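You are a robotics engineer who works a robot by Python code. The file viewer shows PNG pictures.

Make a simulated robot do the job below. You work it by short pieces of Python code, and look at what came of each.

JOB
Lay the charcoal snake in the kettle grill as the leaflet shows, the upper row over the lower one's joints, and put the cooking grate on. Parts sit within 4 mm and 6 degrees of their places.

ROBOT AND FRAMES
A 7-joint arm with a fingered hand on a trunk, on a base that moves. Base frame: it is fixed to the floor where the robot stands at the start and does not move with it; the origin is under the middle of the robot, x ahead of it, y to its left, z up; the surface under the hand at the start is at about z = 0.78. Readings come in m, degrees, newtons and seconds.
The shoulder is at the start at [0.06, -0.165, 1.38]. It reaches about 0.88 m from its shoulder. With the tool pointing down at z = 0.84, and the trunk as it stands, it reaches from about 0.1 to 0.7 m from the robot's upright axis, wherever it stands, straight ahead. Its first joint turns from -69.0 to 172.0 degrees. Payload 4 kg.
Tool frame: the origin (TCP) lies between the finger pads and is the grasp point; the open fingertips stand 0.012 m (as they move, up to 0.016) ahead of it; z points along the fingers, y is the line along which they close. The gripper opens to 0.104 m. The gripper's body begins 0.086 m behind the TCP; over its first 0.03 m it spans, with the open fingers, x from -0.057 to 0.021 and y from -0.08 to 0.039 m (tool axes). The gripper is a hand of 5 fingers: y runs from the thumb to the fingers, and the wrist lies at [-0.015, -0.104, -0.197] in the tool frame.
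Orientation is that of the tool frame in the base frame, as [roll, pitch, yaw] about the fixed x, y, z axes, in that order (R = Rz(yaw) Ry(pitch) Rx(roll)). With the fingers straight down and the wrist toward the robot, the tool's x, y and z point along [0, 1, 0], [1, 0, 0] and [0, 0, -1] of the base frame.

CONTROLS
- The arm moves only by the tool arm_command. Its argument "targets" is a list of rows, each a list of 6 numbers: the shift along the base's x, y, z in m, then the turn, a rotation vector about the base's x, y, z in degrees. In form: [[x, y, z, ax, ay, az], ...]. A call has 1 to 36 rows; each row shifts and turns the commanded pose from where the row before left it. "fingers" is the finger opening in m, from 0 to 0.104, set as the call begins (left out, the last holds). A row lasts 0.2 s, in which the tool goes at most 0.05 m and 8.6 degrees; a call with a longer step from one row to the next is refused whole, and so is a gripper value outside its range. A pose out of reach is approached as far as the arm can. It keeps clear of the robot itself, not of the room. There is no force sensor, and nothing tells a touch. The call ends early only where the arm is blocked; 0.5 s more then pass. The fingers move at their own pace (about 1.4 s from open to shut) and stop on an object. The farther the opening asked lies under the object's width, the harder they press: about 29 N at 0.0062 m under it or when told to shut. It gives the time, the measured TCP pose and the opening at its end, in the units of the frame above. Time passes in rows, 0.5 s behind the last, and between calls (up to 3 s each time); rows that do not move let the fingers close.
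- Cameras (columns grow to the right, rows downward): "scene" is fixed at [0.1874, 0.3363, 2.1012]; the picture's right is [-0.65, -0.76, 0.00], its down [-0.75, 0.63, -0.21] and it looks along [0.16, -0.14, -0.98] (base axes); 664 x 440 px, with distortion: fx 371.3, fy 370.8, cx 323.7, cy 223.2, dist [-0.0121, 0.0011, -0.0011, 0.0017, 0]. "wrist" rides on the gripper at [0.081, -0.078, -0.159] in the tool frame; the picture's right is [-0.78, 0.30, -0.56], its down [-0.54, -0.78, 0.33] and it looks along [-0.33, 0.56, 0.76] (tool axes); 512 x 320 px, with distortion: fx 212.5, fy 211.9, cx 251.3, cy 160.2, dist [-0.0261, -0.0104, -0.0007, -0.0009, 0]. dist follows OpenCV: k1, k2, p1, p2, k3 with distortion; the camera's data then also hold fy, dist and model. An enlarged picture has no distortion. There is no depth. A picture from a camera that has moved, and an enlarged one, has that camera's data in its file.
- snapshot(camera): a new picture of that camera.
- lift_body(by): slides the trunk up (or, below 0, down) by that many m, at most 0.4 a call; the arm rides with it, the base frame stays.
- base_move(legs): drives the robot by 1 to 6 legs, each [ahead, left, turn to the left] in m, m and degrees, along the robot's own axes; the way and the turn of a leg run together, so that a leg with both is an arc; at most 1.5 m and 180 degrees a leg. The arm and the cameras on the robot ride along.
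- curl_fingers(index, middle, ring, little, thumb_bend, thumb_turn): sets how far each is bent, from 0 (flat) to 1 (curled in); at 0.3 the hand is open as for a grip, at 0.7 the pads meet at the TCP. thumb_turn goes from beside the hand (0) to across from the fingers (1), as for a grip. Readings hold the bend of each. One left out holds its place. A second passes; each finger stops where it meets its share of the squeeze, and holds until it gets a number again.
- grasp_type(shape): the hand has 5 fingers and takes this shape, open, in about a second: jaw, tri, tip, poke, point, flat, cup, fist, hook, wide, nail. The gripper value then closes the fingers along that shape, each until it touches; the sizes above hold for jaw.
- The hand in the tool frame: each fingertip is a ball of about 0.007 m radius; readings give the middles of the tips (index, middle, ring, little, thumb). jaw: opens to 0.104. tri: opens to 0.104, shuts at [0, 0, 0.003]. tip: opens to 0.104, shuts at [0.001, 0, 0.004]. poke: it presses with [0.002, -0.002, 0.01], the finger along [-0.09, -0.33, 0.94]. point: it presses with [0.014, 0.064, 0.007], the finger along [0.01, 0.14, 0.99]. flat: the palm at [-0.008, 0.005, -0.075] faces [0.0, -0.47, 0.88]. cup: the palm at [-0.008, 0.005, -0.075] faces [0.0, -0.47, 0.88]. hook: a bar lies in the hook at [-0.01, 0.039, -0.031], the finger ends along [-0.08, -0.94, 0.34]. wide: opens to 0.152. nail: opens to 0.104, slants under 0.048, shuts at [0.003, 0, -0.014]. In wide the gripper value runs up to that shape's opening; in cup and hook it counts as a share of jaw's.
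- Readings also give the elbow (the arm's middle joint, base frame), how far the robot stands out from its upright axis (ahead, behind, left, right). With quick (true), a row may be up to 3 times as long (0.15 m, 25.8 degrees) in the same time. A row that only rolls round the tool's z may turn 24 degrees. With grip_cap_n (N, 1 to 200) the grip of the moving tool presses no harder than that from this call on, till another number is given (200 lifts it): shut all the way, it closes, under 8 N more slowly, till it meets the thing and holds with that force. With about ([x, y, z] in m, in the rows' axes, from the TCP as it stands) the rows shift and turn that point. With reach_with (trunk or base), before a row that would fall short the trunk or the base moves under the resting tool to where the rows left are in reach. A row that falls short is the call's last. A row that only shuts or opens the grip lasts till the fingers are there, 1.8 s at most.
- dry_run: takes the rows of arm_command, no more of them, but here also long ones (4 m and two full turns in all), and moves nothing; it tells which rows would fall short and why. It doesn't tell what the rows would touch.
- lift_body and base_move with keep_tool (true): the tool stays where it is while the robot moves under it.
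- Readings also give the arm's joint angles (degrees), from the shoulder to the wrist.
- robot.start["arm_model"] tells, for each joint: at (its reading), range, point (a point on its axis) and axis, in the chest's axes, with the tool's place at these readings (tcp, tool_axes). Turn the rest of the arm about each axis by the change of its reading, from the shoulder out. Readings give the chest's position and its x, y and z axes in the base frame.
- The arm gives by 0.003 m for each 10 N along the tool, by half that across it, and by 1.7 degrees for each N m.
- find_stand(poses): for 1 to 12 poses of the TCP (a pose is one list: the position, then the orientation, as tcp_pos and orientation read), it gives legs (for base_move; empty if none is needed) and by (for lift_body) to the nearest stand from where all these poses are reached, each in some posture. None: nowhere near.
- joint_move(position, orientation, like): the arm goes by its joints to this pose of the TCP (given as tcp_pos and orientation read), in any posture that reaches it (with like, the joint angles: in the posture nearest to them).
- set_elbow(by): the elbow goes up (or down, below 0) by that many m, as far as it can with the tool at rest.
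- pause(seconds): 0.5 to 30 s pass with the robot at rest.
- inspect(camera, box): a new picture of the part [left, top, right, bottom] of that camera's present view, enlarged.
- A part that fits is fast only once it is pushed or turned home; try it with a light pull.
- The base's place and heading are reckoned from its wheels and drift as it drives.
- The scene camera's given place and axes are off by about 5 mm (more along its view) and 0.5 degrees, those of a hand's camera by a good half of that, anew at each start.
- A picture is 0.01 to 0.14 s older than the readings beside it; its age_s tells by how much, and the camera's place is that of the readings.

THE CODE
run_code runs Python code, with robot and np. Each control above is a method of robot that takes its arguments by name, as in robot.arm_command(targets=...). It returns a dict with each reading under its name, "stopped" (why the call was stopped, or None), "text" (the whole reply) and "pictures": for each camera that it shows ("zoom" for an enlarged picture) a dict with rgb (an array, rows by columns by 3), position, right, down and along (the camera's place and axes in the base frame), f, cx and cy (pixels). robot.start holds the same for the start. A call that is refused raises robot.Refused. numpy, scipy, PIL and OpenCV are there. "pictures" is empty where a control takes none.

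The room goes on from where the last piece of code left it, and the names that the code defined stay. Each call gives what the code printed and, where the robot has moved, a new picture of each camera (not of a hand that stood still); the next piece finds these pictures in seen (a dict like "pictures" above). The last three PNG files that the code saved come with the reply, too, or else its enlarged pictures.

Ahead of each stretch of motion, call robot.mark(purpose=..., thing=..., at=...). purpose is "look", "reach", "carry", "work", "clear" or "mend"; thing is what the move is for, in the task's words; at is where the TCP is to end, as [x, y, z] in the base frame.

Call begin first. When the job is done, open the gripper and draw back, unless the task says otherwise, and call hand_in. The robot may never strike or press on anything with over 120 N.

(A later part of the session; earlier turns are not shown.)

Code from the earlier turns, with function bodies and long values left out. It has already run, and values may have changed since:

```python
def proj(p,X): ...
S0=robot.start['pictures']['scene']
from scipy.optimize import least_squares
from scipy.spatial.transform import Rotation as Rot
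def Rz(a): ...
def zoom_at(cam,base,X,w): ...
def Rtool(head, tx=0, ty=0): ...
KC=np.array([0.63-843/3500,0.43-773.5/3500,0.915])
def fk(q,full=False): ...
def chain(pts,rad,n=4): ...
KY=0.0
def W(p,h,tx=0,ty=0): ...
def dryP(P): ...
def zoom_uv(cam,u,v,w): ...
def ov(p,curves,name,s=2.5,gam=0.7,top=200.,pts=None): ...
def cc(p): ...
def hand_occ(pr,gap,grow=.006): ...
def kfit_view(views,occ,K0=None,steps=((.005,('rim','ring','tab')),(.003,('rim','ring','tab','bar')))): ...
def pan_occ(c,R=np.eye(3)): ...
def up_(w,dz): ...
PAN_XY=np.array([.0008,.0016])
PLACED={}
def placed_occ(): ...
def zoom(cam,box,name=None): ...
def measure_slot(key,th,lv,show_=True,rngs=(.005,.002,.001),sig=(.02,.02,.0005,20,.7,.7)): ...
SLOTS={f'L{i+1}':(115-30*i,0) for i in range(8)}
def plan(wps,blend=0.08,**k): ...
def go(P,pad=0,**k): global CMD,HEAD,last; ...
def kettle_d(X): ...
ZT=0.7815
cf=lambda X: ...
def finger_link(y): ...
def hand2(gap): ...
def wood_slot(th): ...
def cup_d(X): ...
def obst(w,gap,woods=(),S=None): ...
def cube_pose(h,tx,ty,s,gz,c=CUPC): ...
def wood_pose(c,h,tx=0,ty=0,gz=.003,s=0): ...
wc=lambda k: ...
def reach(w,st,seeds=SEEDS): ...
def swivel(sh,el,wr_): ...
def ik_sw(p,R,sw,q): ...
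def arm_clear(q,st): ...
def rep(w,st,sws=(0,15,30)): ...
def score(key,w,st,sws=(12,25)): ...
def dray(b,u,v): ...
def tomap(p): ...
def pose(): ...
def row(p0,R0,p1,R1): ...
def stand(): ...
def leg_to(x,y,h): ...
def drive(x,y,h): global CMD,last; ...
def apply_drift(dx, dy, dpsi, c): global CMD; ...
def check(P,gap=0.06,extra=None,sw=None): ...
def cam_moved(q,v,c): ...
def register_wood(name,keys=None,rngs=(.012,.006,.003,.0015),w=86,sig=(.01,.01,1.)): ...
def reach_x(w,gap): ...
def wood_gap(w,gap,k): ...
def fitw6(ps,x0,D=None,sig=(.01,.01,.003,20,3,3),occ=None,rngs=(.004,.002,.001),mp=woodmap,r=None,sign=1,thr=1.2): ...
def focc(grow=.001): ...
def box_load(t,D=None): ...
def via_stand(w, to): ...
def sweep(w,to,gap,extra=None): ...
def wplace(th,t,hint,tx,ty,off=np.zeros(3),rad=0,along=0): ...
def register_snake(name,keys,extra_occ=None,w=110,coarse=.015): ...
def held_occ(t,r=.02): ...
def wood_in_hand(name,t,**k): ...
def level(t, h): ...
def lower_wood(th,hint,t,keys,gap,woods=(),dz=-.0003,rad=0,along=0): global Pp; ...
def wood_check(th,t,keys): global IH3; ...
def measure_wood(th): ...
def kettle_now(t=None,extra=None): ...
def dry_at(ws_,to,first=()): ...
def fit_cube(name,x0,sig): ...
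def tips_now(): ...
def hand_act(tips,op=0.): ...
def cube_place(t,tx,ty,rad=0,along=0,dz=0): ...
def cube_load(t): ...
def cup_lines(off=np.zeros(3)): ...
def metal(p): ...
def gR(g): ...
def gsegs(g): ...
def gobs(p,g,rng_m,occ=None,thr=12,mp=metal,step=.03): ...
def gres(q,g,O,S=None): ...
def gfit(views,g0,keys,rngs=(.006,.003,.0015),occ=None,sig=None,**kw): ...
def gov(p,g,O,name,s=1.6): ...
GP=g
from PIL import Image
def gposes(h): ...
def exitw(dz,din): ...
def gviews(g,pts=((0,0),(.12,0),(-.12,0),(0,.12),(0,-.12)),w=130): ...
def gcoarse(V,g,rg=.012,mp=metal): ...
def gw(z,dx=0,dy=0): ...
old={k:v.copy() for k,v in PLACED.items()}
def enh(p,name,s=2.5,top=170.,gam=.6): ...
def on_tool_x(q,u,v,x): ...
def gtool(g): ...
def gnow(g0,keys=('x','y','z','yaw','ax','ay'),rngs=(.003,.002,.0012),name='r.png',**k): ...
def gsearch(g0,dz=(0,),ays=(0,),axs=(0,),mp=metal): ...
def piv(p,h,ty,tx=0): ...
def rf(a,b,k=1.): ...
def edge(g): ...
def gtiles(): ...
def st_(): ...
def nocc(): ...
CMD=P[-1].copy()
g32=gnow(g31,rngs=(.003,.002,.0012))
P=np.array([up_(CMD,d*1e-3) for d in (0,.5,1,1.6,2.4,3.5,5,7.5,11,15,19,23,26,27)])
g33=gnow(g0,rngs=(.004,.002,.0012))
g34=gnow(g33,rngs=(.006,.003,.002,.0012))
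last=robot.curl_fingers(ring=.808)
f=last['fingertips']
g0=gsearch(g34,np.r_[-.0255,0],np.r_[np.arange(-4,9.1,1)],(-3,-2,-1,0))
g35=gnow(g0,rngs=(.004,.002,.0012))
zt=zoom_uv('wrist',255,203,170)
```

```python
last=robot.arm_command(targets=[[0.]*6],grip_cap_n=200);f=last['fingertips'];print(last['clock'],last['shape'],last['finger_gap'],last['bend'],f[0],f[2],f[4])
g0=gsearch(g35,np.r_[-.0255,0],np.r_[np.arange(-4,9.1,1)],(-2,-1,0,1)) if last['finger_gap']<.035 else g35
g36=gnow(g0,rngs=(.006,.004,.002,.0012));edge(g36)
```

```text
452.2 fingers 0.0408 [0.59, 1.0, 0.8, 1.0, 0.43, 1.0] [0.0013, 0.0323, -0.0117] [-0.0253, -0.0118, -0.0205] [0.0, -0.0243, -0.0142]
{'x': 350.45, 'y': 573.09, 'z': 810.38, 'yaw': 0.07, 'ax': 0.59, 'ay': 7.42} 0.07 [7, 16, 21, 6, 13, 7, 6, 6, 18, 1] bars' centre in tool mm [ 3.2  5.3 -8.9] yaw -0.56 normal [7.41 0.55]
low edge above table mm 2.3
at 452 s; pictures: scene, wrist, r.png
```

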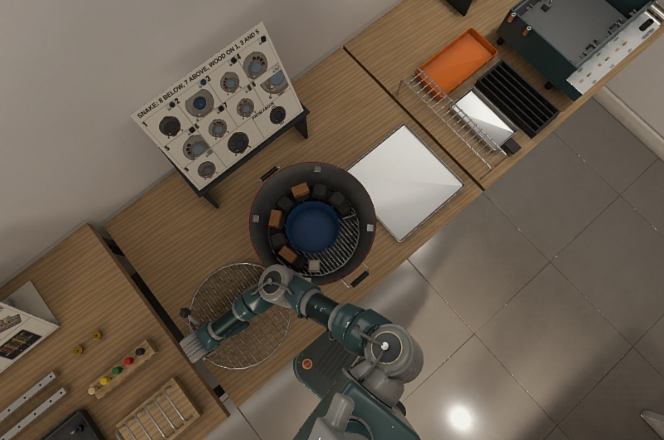

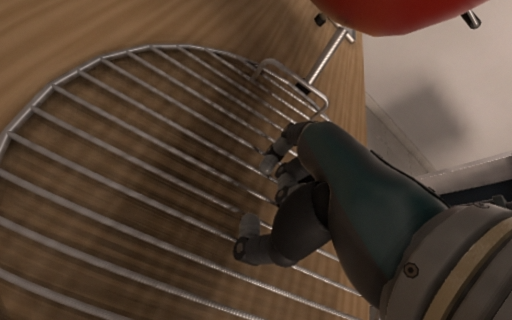

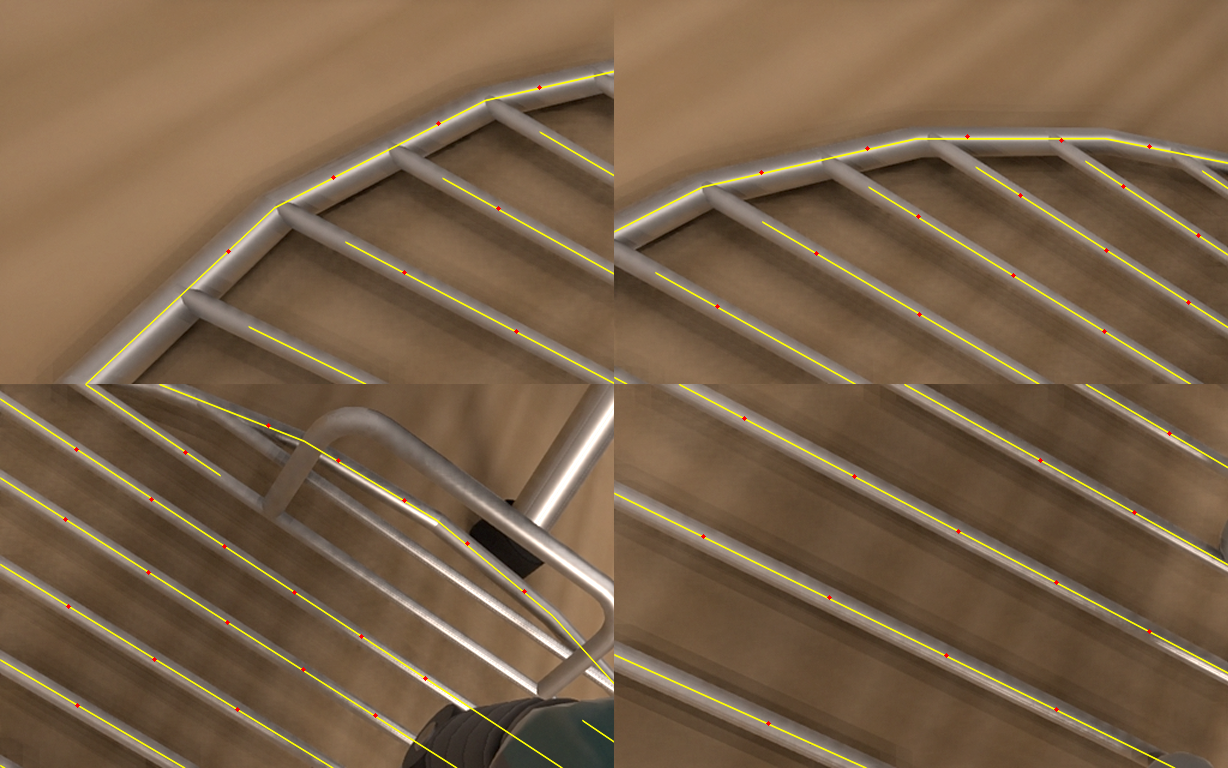

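```python
last=robot.arm_command(targets=[[0.]*6]*2);f=last['fingertips'];print(last['clock'],last['shape'],last['finger_gap'],last['bend'],f[0],f[2],f[4])
g0=gsearch(g36,np.r_[-.025,0],np.r_[np.arange(-4,9.1,1)],(-2,-1,0,1,2)) if last['finger_gap']<.035 else g36
g37=gnow(g0,rngs=(.006,.004,.002,.0012));edge(g37)
```

```text
452.7 fingers 0.0408 [0.59, 1.0, 0.8, 1.0, 0.43, 1.0] [0.0013, 0.0323, -0.0117] [-0.025, -0.0094, -0.0196] [0.0, -0.0243, -0.0142]
{'x': 350.48, 'y': 573.07, 'z': 810.45, 'yaw': 0.12, 'ax': 0.52, 'ay': 5.62} 0.07 [9, 16, 21, 6, 12, 5, 6, 7, 17, 1] bars' centre in tool mm [ 3.2  5.3 -9. ] yaw -0.61 normal [5.63 0.49]
low edge above table mm 7.7
at 453 s; pictures: scene, wrist, r.png
```

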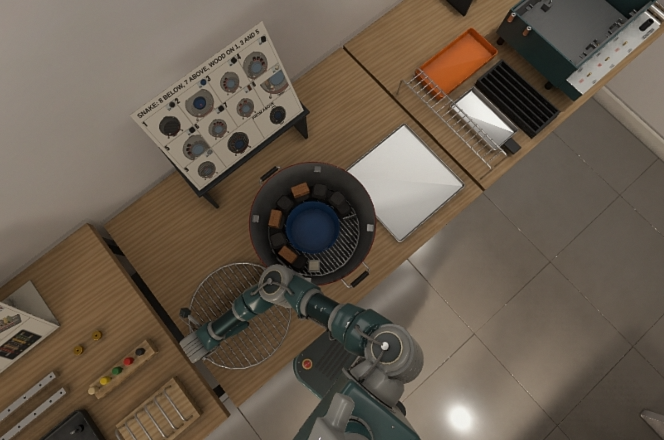

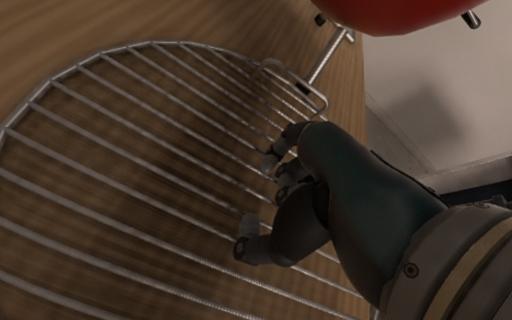

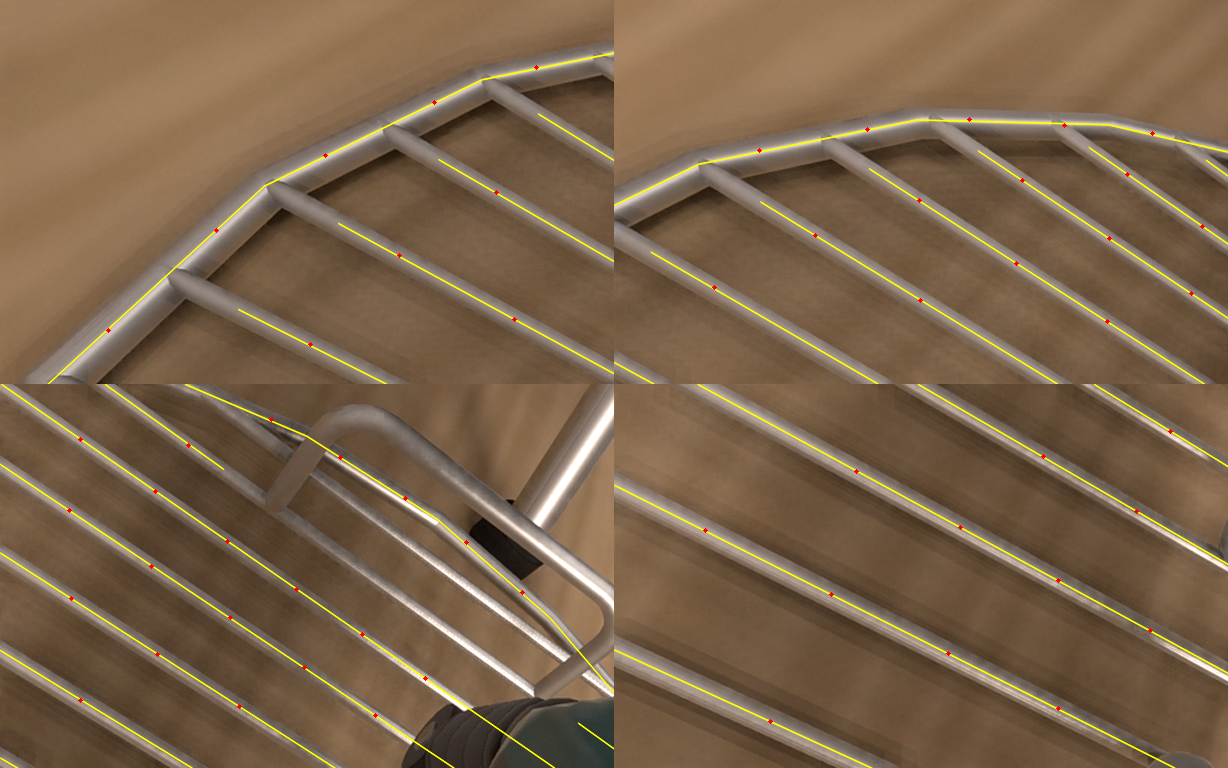

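```python
CT=np.array([.0032,.0050,-.0085])
def gpose(c,h,tx,ty): return W(np.array(c)-Rtool(h,tx,ty)@CT,h,tx,ty)
c0=CMD[:3]+Rtool(*CMD[3:])@CT;print(c0)
wa=gpose(c0+[0,.014,.025],CMD[3],0,4.5)
P=plan([wa],v=.014,v0=.35,vend=.3);print(len(P),dryP(P))
go(P);f=last['fingertips'];print(last['bend'],f[0],f[2],f[4])
def gpred(g,pr0):
    p0,R0=pr0;p1,R1=pose();c=p1+R1@R0.T@(np.array([g['x'],g['y'],g['z']])-p0);M=R1@R0.T@gR(g)
    s=least_squares(lambda v:Rot.from_matrix(gR(dict(g,yaw=v[0],ax=v[1],ay=v[2]))@M.T).as_rotvec(),[g['yaw'],0,0]);return dict(g,x=c[0],y=c[1],z=c[2],yaw=s.x[0],ax=s.x[1],ay=s.x[2])
PR37=(np.array([.3475,.5783,.8026]),Rtool(-90.469,-.1,.02))
g0=gpred(g37,PR37)
if last['finger_gap']>.035:
    g0=gsearch(g0,(0,),g0['ay']+np.arange(-5,3.1,1),(g0['ax'],));g38=gnow(g0,rngs=(.004,.002,.0012));edge(g38);PR38=pose()
```

```text
[0.3504 0.5729 0.8119]
5 ok
t 453.8 pose [  0.3474   0.5915   0.8263 -90.4381  -0.1012   4.6179] gap 0.0408 q [  59   -5 -100   66 -121  110    1] err [-0.5 -0.4 -1.8 -0.2 -0.1  0.1] 4 rows 
[0.59, 1.0, 0.8, 1.0, 0.43, 1.0] [0.0013, 0.0323, -0.0117] [-0.025, -0.0094, -0.0196] [0.0, -0.0243, -0.0142]
{'x': 349.81, 'y': 586.29, 'z': 834.67, 'yaw': 0.19, 'ax': 0.46, 'ay': 1.06} 0.06 [10, 16, 22, 6, 12, 5, 6, 7, 17, 1] bars' centre in tool mm [ 3.2  5.3 -9.1] yaw -0.65 normal [5.67 0.55]
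low edge above table mm 45.5
at 454 s; pictures: scene, wrist, r.png
```

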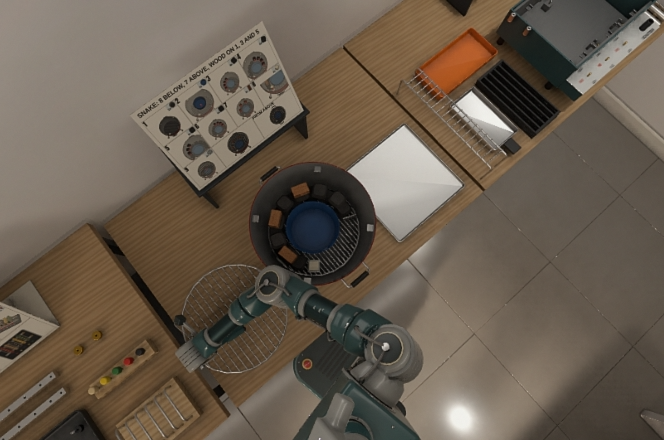

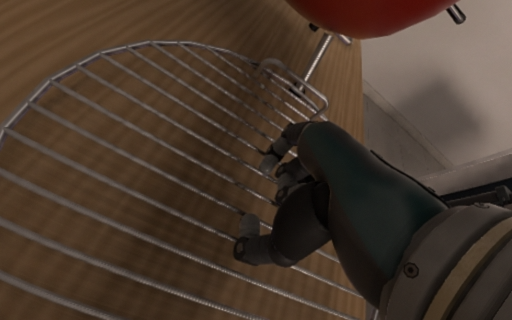

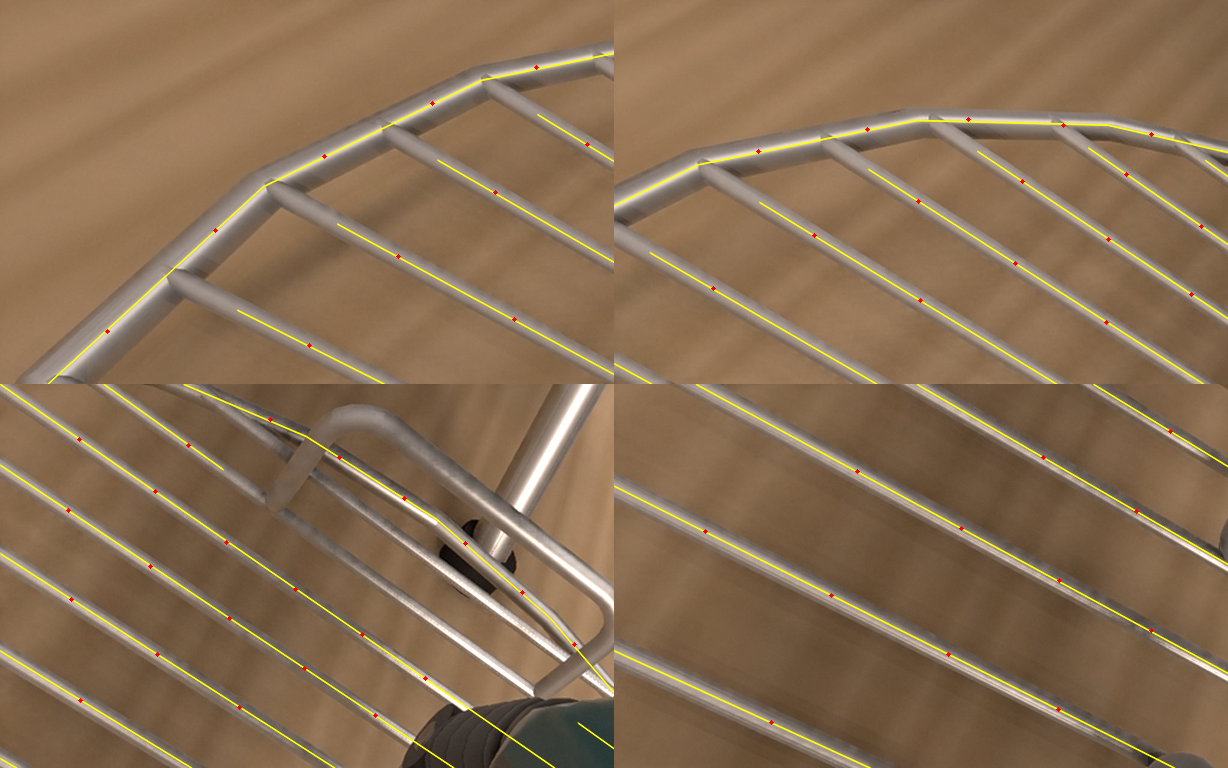

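```python
HC=-90+KY-.65;TYC=5.65
for tx in (.5,-.5):
    g=gpred(g38,PR38);p1=np.zeros(3);M=Rtool(HC,tx,TYC)@PR38[1].T@gR(g38);print(tx,np.round(np.degrees(M[:2,2]),2),np.degrees(np.arctan2(M[1,0],M[0,0])))
TXC=-.55 if abs((Rtool(HC,-.5,TYC)@PR38[1].T@gR(g38))[1,2])<abs((Rtool(HC,.5,TYC)@PR38[1].T@gR(g38))[1,2]) else .55
def gp(x,y,z): return gpose([x,y,z],HC,TXC,TYC)
ZH=1.078
wps=[gp(.350,.590,.885),gp(.347,.604,.97),gp(.347,.602,1.095),gp(.375,.36,1.088),gp(KC[0],KC[1],ZH-.008)]
P=plan(wps,blend=.045,v=.03,acc=.3,v0=.25,vend=.15);print(len(P),dryP(P))
ring=np.array([[.173*np.cos(a),.173*np.sin(a),0] for a in np.radians(np.arange(0,360,5))])
Mg=PR38[1].T@gR(g38);RG=np.c_[np.r_[ring,ring*.66,ring*.33]@Mg.T+CT,np.full(216,.003)]
for w in P:
    X=RG[:,:3]@Rtool(*w[3:]).T+w[:3];print(np.round(X.mean(0),3),'kettle',round((kettle_d(X)-.003).min()*1e3),'left',round((.785-X[:,1].max()-.003)*1e3))
print(dryP(np.array([CMD]+wps+[gp(KC[0],KC[1],1.026)])))
for w in wps+[gp(KC[0],KC[1],1.026)]: print(rep(w,stand(),(-20,0,20,40,60)))
```

```text
0.5 [ 0.02 -1.05] 0.225699472855775
-0.5 [ 0.03 -0.05] 0.12680239375234498
26 ok
[0.35  0.587 0.837] kettle 66 left 22
[0.35  0.588 0.848] kettle 74 left 21
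[0.35  0.589 0.868] kettle 71 left 20
[0.349 0.592 0.895] kettle 60 left 17
[0.349 0.596 0.924] kettle 52 left 13
[0.348 0.6   0.953] kettle 45 left 9
[0.347 0.603 0.982] kettle 41 left 6
[0.347 0.603 1.011] kettle 38 left 6
[0.347 0.603 1.04 ] kettle 34 left 6
[0.347 0.6   1.069] kettle 38 left 9
[0.349 0.582 1.09 ] kettle 44 left 27
[0.353 0.553 1.094] kettle 45 left 56
[0.356 0.524 1.093] kettle 44 left 85
[0.359 0.496 1.092] kettle 43 left 113
[0.363 0.467 1.091] kettle 42 left 142
[0.366 0.438 1.09 ] kettle 41 left 171
[0.369 0.409 1.089] kettle 40 left 200
[0.373 0.38  1.088] kettle 39 left 229
[0.376 0.351 1.086] kettle 37 left 258
[0.379 0.323 1.083] kettle 34 left 286
[0.382 0.294 1.08 ] kettle 31 left 315
[0.385 0.267 1.077] kettle 28 left 342
[0.387 0.245 1.074] kettle 25 left 364
[0.389 0.229 1.072] kettle 23 left 380
[0.39  0.217 1.071] kettle 22 left 392
[0.391 0.21  1.07 ] kettle 23 left 399
ok
0.56 -4j6/2 7j6/8 13j2/13 6j2/17 -3j2/21
0.54 -13j6/6 -1j6/12 12j6/18 8j2/23 -1j2/25
0.52 -25j6/12 -11j6/19 3j6/24 13j2/25 5j2/25
0.37 -28j6/11 -10j6/18 7j6/20 13j3/20 -2j3/20
0.34 -20j6/9 -5j6/17 12j6/17 -7j3/17 -22j3/17
0.35 -16j6/7 -2j6/13 14j6/13 -6j3/13 -21j3/13
at 454 s; pictures: scene, wrist
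```

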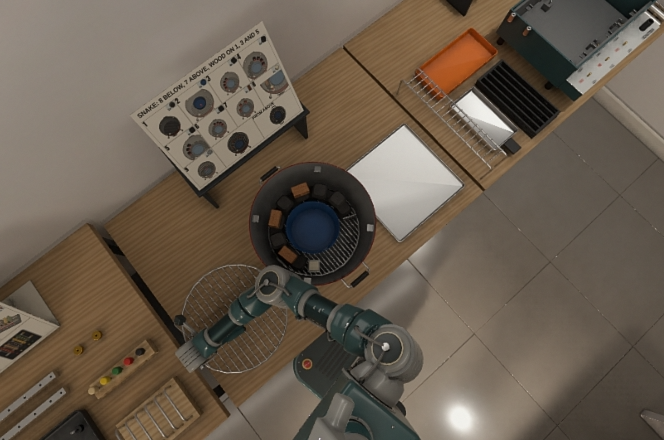

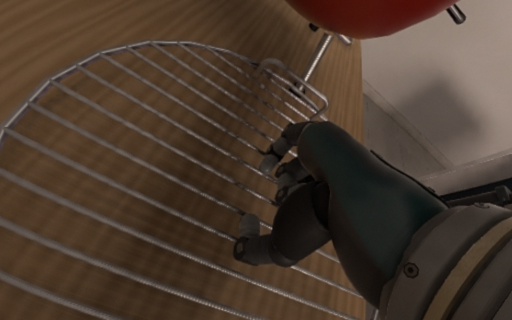

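```python
robot.mark(purpose='carry',thing='cooking grate',at=[float(x) for x in gp(KC[0],KC[1],1.026)[:3]])
go(P);f=last['fingertips'];print(last['bend'],f[0],f[2],f[4])
```

```text
t 459.3 pose [  0.3899   0.2145   1.0596 -90.3395  -0.5935   5.418 ] gap 0.0191 q [ 120   57 -136  126 -102  100  -13] err [ 1.4 -0.2 -1.6  0.1 -0.  -0.2] 25 rows 
[0.71, 1.0, 0.8, 1.0, 0.5, 1.0] [0.0031, 0.0206, -0.0164] [-0.0242, -0.0113, -0.0197] [0.0006, -0.0136, -0.018]
at 459 s; pictures: scene, wrist
```

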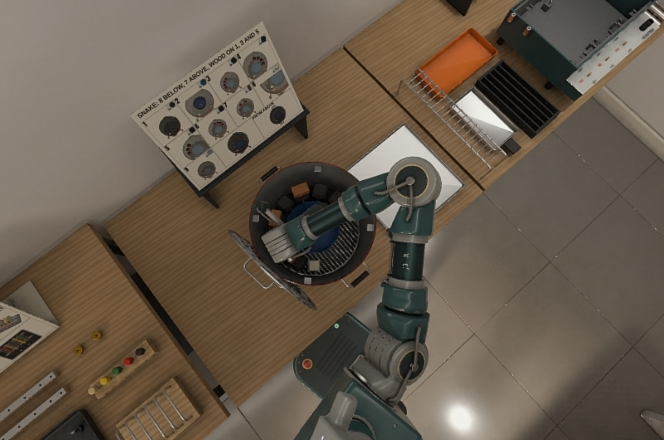

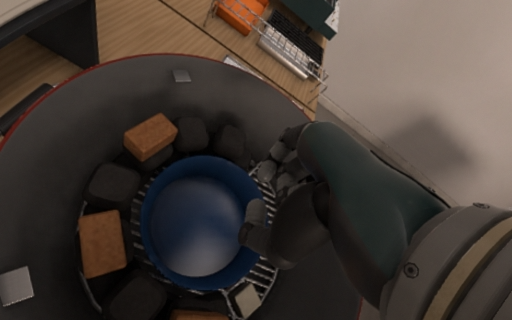

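```python
z1=zoom('scene',[205,215,345,320]);enh(z1,'a.png',2,170.,.7)
zk=zoom_at('scene',S0,KC+[0,0,.04],190);enh(zk,'k.png',2,170.,.6)
for k in ('U4','U6','U7','L8'): measure_slot(k,*SLOTS[k],show_=False)
```

```text
U4 radial 1.2 along(+ = toward the start) -1.3 z -0.4 yaw -0.7 tilt 0.2,0.4 res 0.1 n 56,60
U6 radial 2.9 along(+ = toward the start) -0.3 z -0.1 yaw -0.6 tilt -0.5,0.1 res 0.08 n 61,46
U7 radial 1.6 along(+ = toward the start) -0.8 z -0.1 yaw -2.0 tilt 0.7,-0.3 res 0.1 n 19,33
L8 radial -2.6 along(+ = toward the start) 3.0 z 0.0 yaw -22.4 tilt -0.0,-0.0 res 0.37 n 12,3
at 459 s; pictures: a.png, k.png
```

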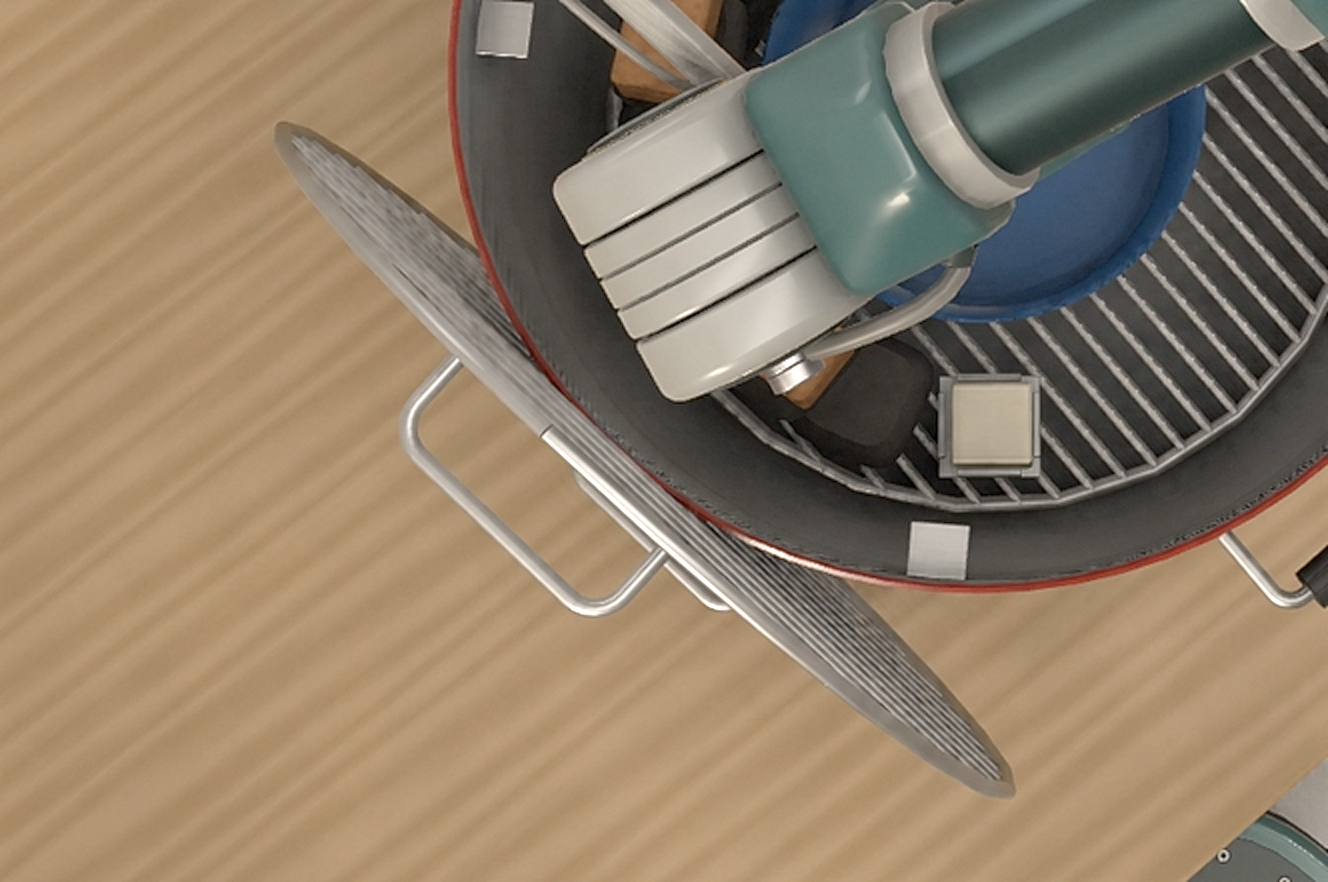

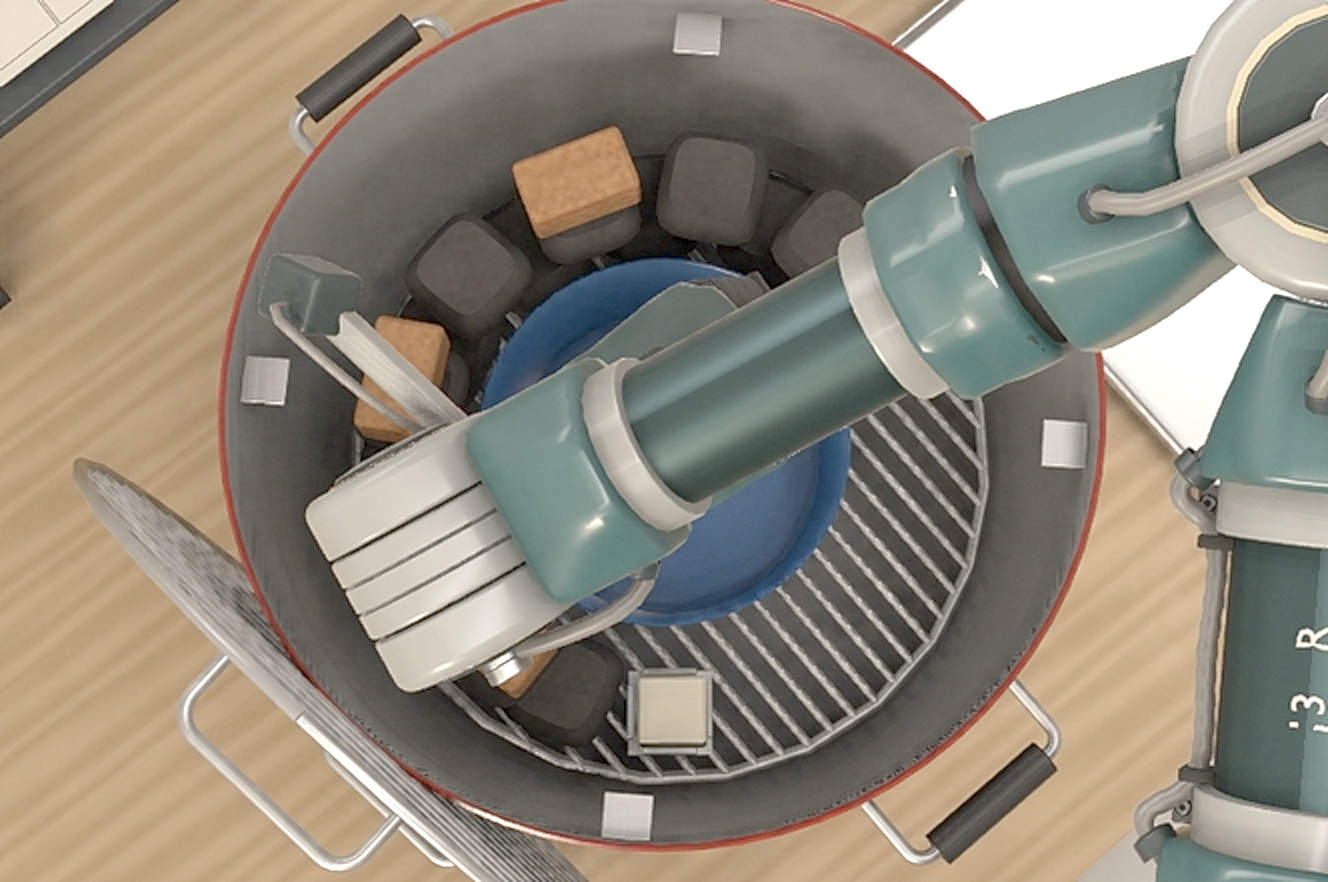

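```python
for k in ('L8','U7','U6','U4'): PLACED[k]=old[k].copy()
q=cc(z1)
def px(u,v): return np.array([(u+.5)/2-.5,(v+.5)/2-.5])
def gfromv(v): return dict(GP,x=v[0],y=v[1],z=v[2],yaw=v[3],ax=v[4],ay=v[5],R=.173,zb=.001)
ang=np.radians(np.arange(0,360,.25));RING=np.c_[np.cos(ang),np.sin(ang),0*ang]*.1722
def res(v):
    g=gfromv(v);R=gR(g);c=v[:3];hh=v[6];uv=proj(q,RING@R.T+c);o=[]
    for p_ in [(284,133),(1005,787),(320,198),(400,292),(480,372),(547,432),(660,542),(760,632),(860,707),(950,767),(345,162),(440,228),(880,627),(965,715)]: o.append(np.linalg.norm(uv-px(*p_),axis=1).min())
    for X,p_ in [((.04,-.132,0),(468,356)),((-.04,-.132,0),(668,549)),((.04,-.132,hh),(400,424)),((-.04,-.132,hh),(592,616)),((-.04,.132,hh),(718,609))]: o+=list((proj(q,R@np.array(X)+c)[0]-px(*p_))*.5)
    o.append(((RING@R.T+c)[:,2].min()-.003-ZT)*3000)
    return np.array(o)
s=least_squares(res,[.37,.42,.955,0,-80,0,.028],x_scale=[1e-3]*3+[1]*3+[1e-3],loss='soft_l1');print(s.x,np.round(s.fun,1))
GL=gfromv(s.x);HH=s.x[6];print(gR(GL))
def gcurves(g,bars=True):
    R=gR(g);c=np.array([g['x'],g['y'],g['z']]);L=[np.array([a,b]) for k,a,b in gsegs(g) if k=='ring' or bars]
    for sy in (1,-1):
        H=np.array([[.04,.132*sy,0],[.04,.132*sy,HH],[-.04,.132*sy,HH],[-.04,.132*sy,0]])@R.T+c;L+=[H[i:i+2] for i in range(3)]
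    return L
ov(q,gcurves(GL,False),'a.png',2,.7,170.)
zk2=[zoom_at('scene',S0,KC+Rz(a)@[.13,0,.08],70) for a in (45,0,-45,-135,180,135)]
occ=np.r_[hand_occ(pose(),.04,.02),pan_occ(KC+np.r_[PAN_XY,.051]),placed_occ()]
pt=fk(np.array(last['joint angles']),True)[3]@Rz(stand()[2]).T+[stand()[0],stand()[1],stand()[3]]
occ=np.r_[occ,np.array(chain([pt[1],pt[3],pt[5]],[.07,.07,.065],12))]
K1,dv,m,k=kfit_view(zk2,occ);print('kettle off by',dv,m,k)
```

```text
[  0.369    0.387    0.9563   7.6949 -93.2567 -12.4397   0.0372] [ 4.6  3.7  0.6  0.3  0.3  1.9  0.6  2.2  0.5  0.5  0.5  0.2  0.5  2.1  4.3  0.8 -1.2 -5.6  1.5  5.2 -2.1 -0.5  0.1 -0.7  0.2]
[[ 0.9912  0.0077 -0.1319]
 [ 0.1321 -0.0708  0.9887]
 [-0.0017 -0.9975 -0.0712]]
kettle off by [ 0.1 -0.8 -0.1] 0.09 216
at 459 s; pictures: a.png
```

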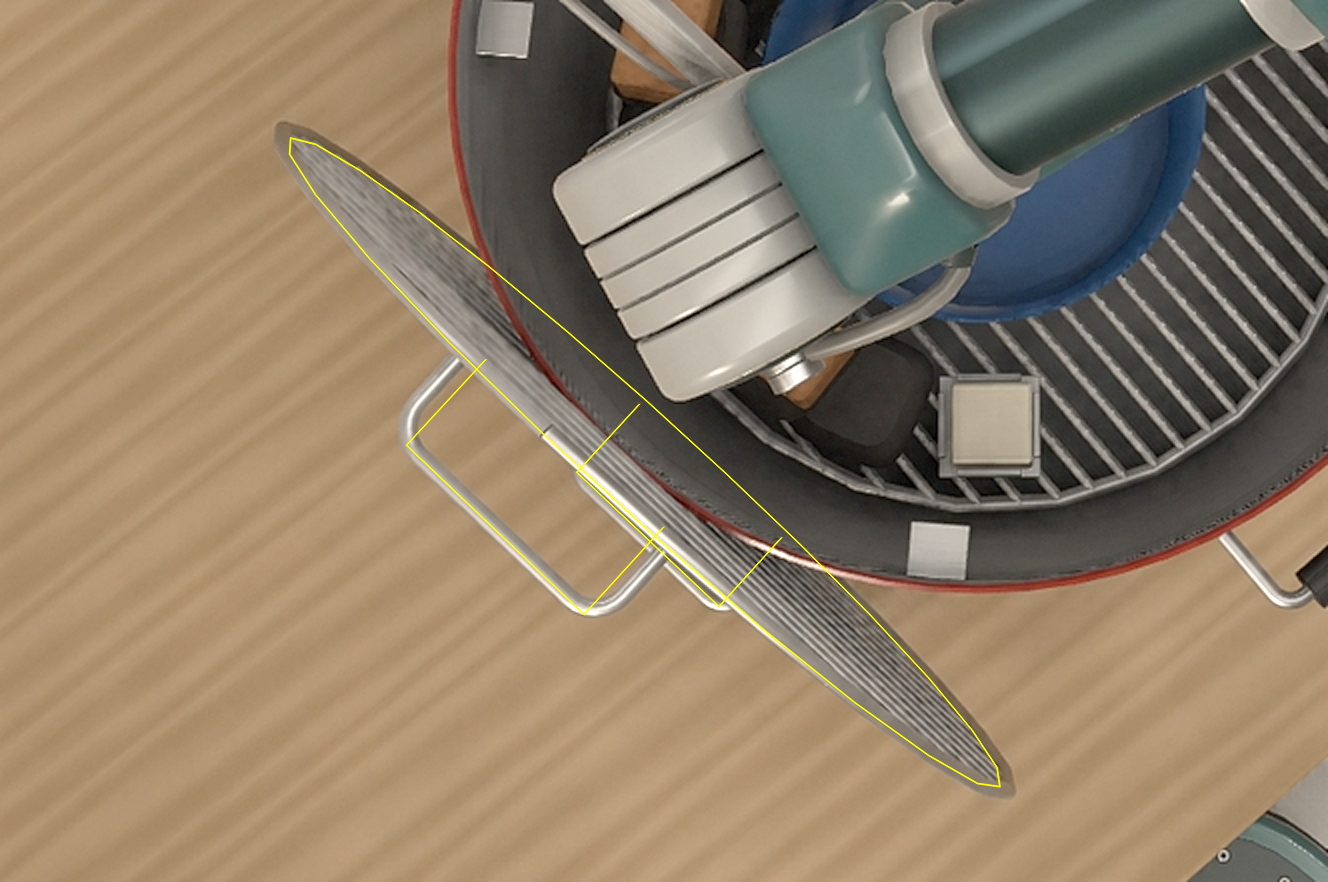

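```python
zA=zoom('scene',[226,224,286,264]);zB=zoom('scene',[240,250,300,290]);zC=zoom('scene',[266,272,326,312])
for z,n in ((zA,'a.png'),(zB,'b.png'),(zC,'c.png')): enh(z,n,2,170.,.7)
```

```text
at 459 s; pictures: a.png, b.png, c.png
```

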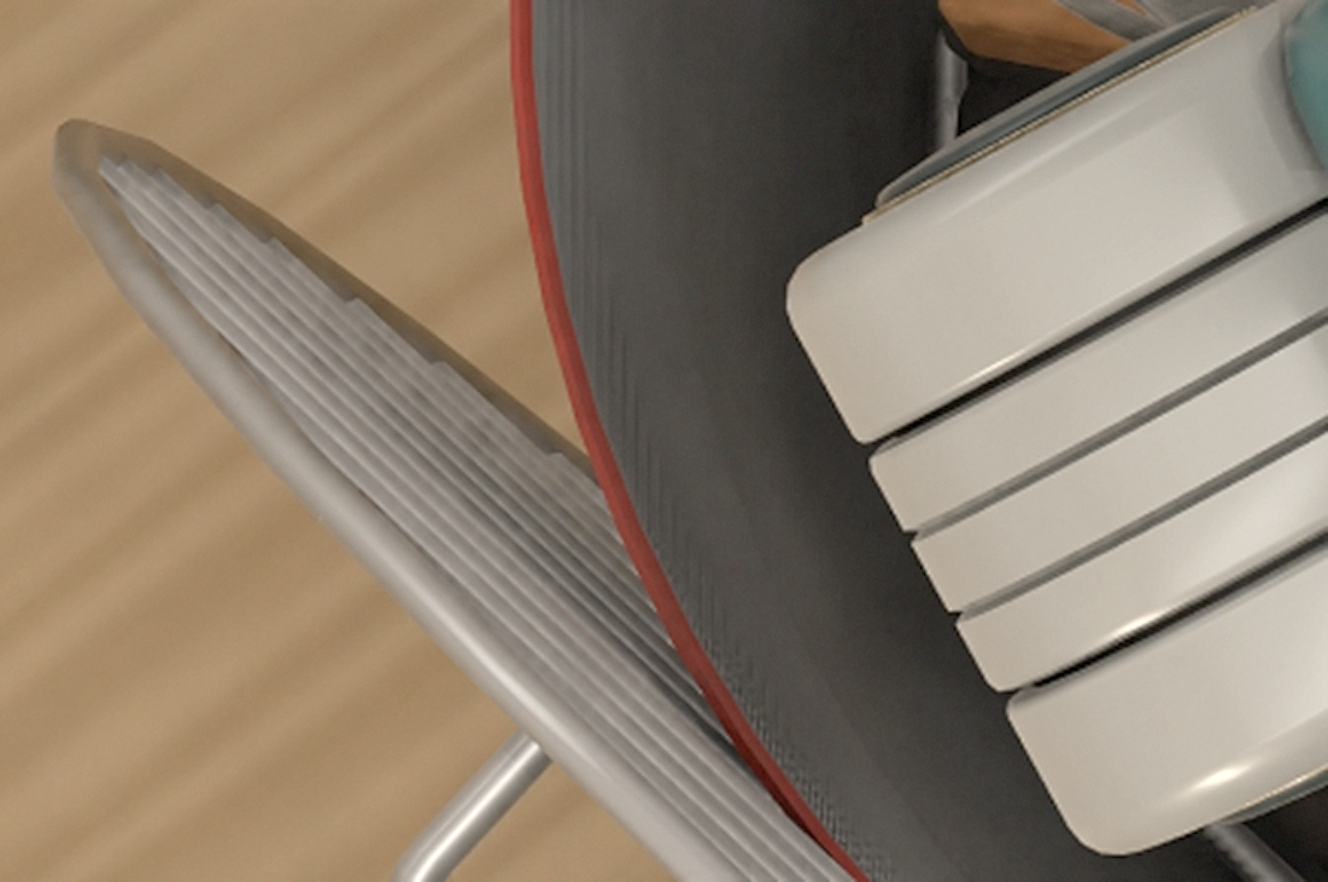

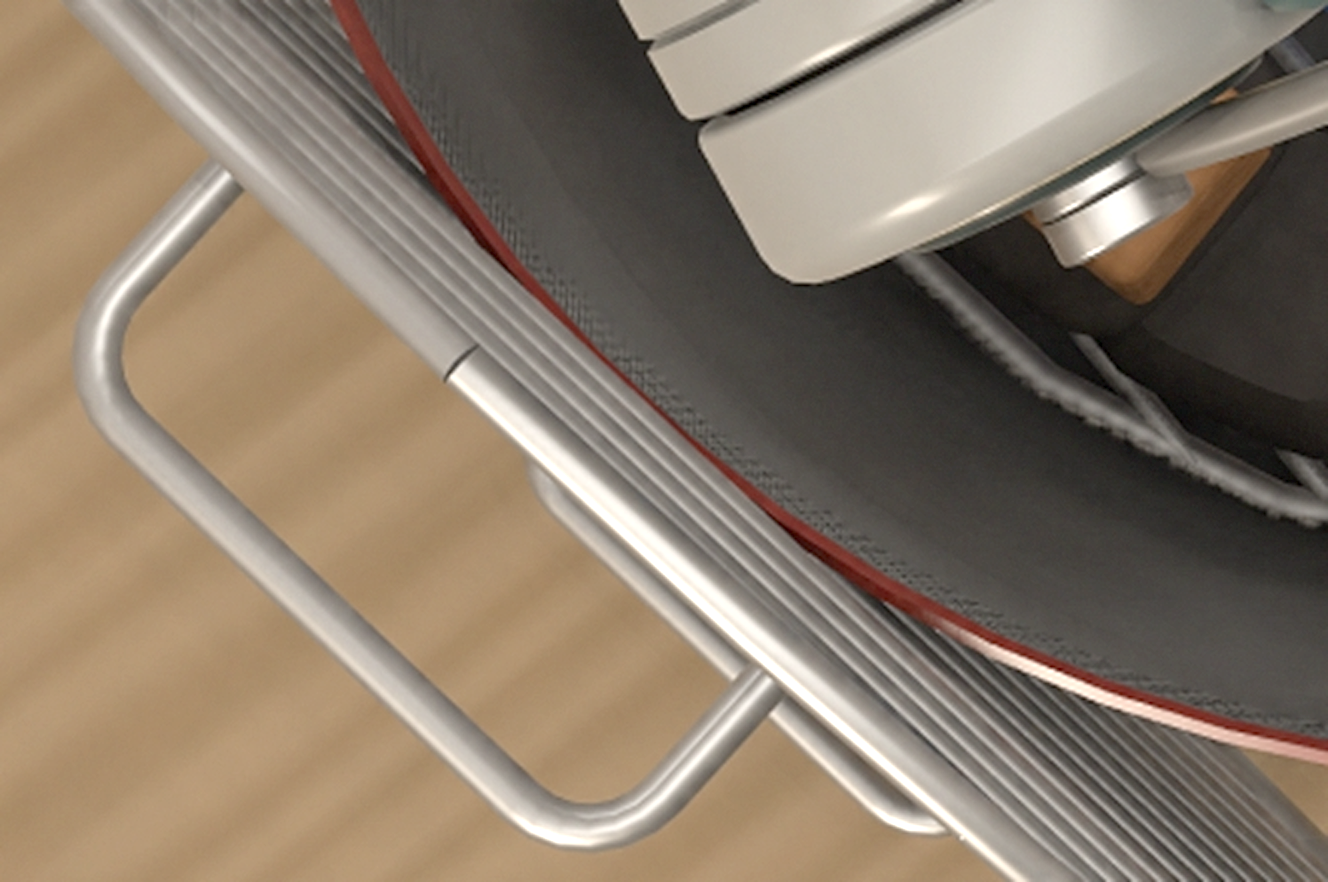

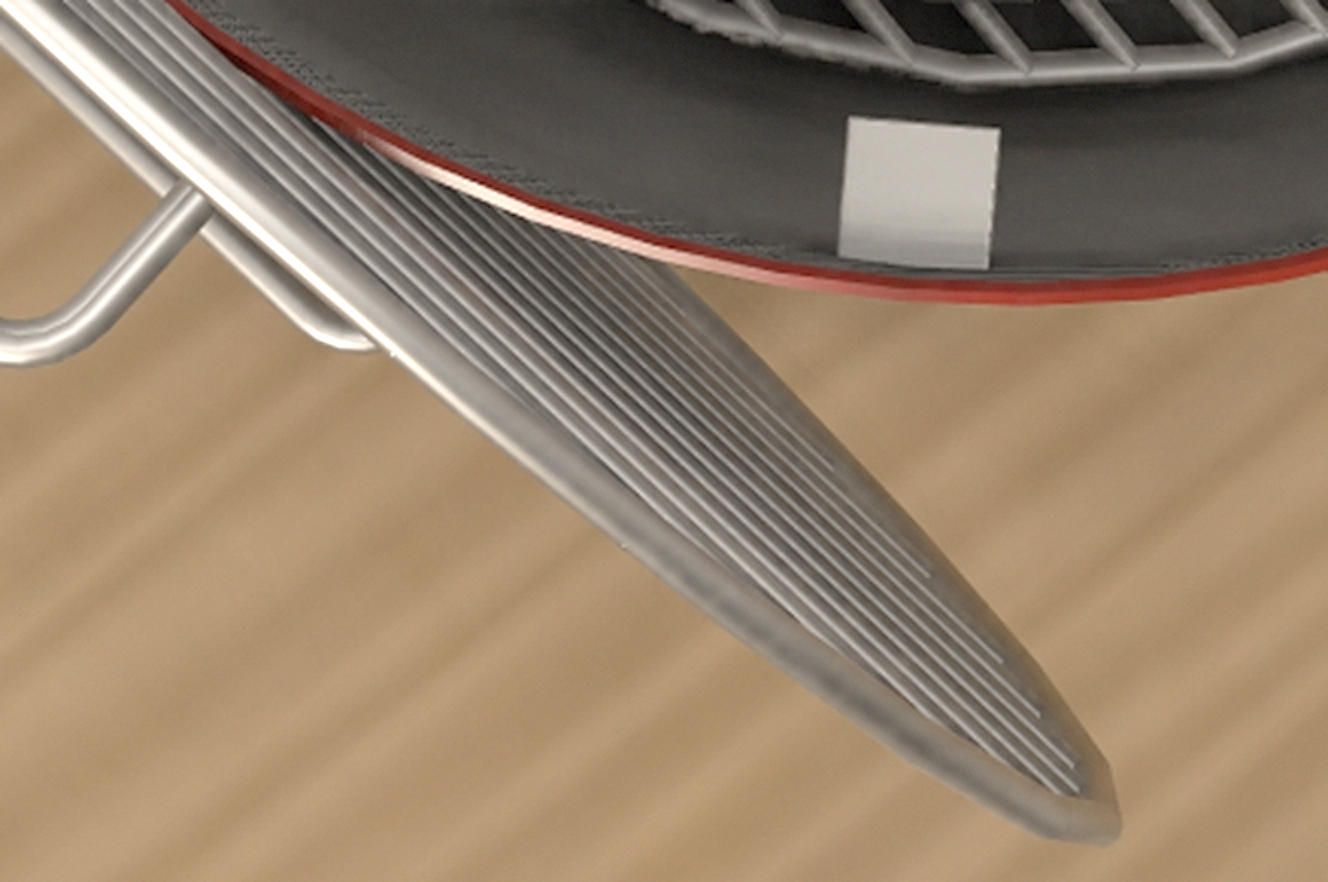

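```python
qA,qB,qC=cc(zA),cc(zB),cc(zC)
SIL=[(qA,[(53,165),(80,120),(150,142),(258,210),(580,455),(125,300),(205,395),(320,518),(500,705),(670,880)]),(qB,[(65,0),(200,150),(440,378),(700,618),(960,838)]),(qC,[(392,355),(625,548),(830,700),(1035,832),(1100,845),(1122,825),(1110,765),(1045,665),(905,500),(672,266)])]
V24=np.array([[np.cos(a),np.sin(a),0] for a in np.radians(np.arange(0,361,15))])*.173
POLY=np.concatenate([V24[i]+(V24[i+1]-V24[i])*np.linspace(0,1,150)[:,None] for i in range(24)])
def lined(q,a,b,p_):
    u=proj(q,np.array([a,b]));t=u[1]-u[0];t/=np.linalg.norm(t);d=px(*p_)-u[0];return d[0]*t[1]-d[1]*t[0]
def res(v):
    g=gfromv(v);R=gR(g);c=v[:3];hh,hl=v[6:8];X=POLY@R.T+c;o=[]
    for q,pts in SIL:
        uv=proj(q,X);rad=.003*q['f']/((X-q['position'])@q['along'])
        for p_ in pts: o.append((np.linalg.norm(uv-px(*p_),axis=1)-rad).min())
    T=lambda *a:R@np.array(a)+c
    for p_ in [(140,447),(330,622),(520,795)]: o.append(lined(qB,T(.04,-.132,hh),T(-.04,-.132,hh),p_))
    for p_ in [(228,178),(140,272)]: o.append(lined(qB,T(hl,-.132,0),T(hl,-.132,hh),p_))
    for p_ in [(760,685),(680,770)]: o.append(lined(qB,T(-hl,-.132,0),T(-hl,-.132,hh),p_))
    for p_ in [(575,530),(700,640),(870,797)]: o.append(lined(qB,T(.04,.132,hh),T(-.04,.132,hh),p_))
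    o+=list((proj(qB,T(0,-.173,0))[0]-px(458,365))*.3)
    return np.array(o)
s=least_squares(res,[.369,.387,.975,7.7,-93,-12,.035,.043],x_scale=[1e-3]*3+[1]*3+[1e-3]*2,loss='soft_l1');print(s.x,np.round(s.fun,1))
print('sd',np.sqrt(np.diag(np.linalg.inv(s.jac.T@s.jac)))*[1e3,1e3,1e3,1,1,1,1e3,1e3])
GL=gfromv(s.x);HH,HL=s.x[6:8];RL=gR(GL);CL=s.x[:3];print(RL)
X=POLY@RL.T+CL;print('lowest',X[X[:,2].argmin()],'over table mm',(X[:,2].min()-.003-ZT)*1e3)
KN=KC+dv*1e-3
for i in range(-7,8):
    B=np.array([[x,i*.022,.001] for x in np.linspace(-.08,.08,161)])@RL.T+CL;r=np.linalg.norm((B-KN)[:,:2],axis=1);j=r.argmin();print(i,'r',round(r[j]*1e3,1),'z over rim',round((B[j,2]-KN[2]-.1256)*1e3,1),'at x',j-80,'kd',round(kettle_d(B).min()*1e3,1))
Image.fromarray(np.vstack([ov(q,gcurves(GL),'r.png',1.3,.7,170.) for q in (qB,qC)])).save('r.png')
```

```text
[  0.3661   0.3856   0.9775   7.856  -92.7058 -12.7121   0.0376   0.0447] [-0.3  0.4  0.5 -0.1 -1.  -0.1  0.4 -1.2 -0.8  3.1 -2.   2.   0.7  1.9 -0.1 -0.4  0.5 -0.6  0.1  1.  -0.6 -0.6  1.6  3.1  1.3 -0.4  1.3  3.7  0.2 -0.3  0.5
 -0.6 -3.6 -1.  -0.1  0.9 -0.3]
sd [0.2738 0.1131 1.2609 0.1146 0.0453 0.0558 0.2022 0.1501]
[[ 0.9907  0.0076 -0.1356]
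 [ 0.1358 -0.0619  0.9888]
 [-0.0008 -0.9981 -0.0623]]
lowest [0.3674 0.3749 0.8048] over table mm 20.290286778076315
-7 r 188.9 z over rim 87.9 at x 0 kd 85.1
-6 r 187.5 z over rim 65.9 at x 0 kd 63.1
-5 r 186.2 z over rim 43.9 at x 0 kd 41.2
-4 r 184.8 z over rim 22.0 at x 0 kd 19.2
-3 r 183.4 z over rim 0.0 at x 1 kd -2.0
-2 r 182.0 z over rim -21.9 at x 1 kd -1.8
-1 r 180.7 z over rim -43.9 at x 1 kd -0.3
0 r 179.3 z over rim -65.9 at x 1 kd 1.1
1 r 177.9 z over rim -87.8 at x 1 kd 7.5
2 r 176.6 z over rim -109.8 at x 1 kd 14.7
3 r 175.2 z over rim -131.7 at x 1 kd 22.0
4 r 173.8 z over rim -153.7 at x 1 kd 31.6
5 r 172.4 z over rim -175.6 at x 1 kd 42.1
6 r 171.1 z over rim -197.6 at x 1 kd 48.0
7 r 169.7 z over rim -219.6 at x 1 kd 27.3
at 459 s; pictures: r.png
```

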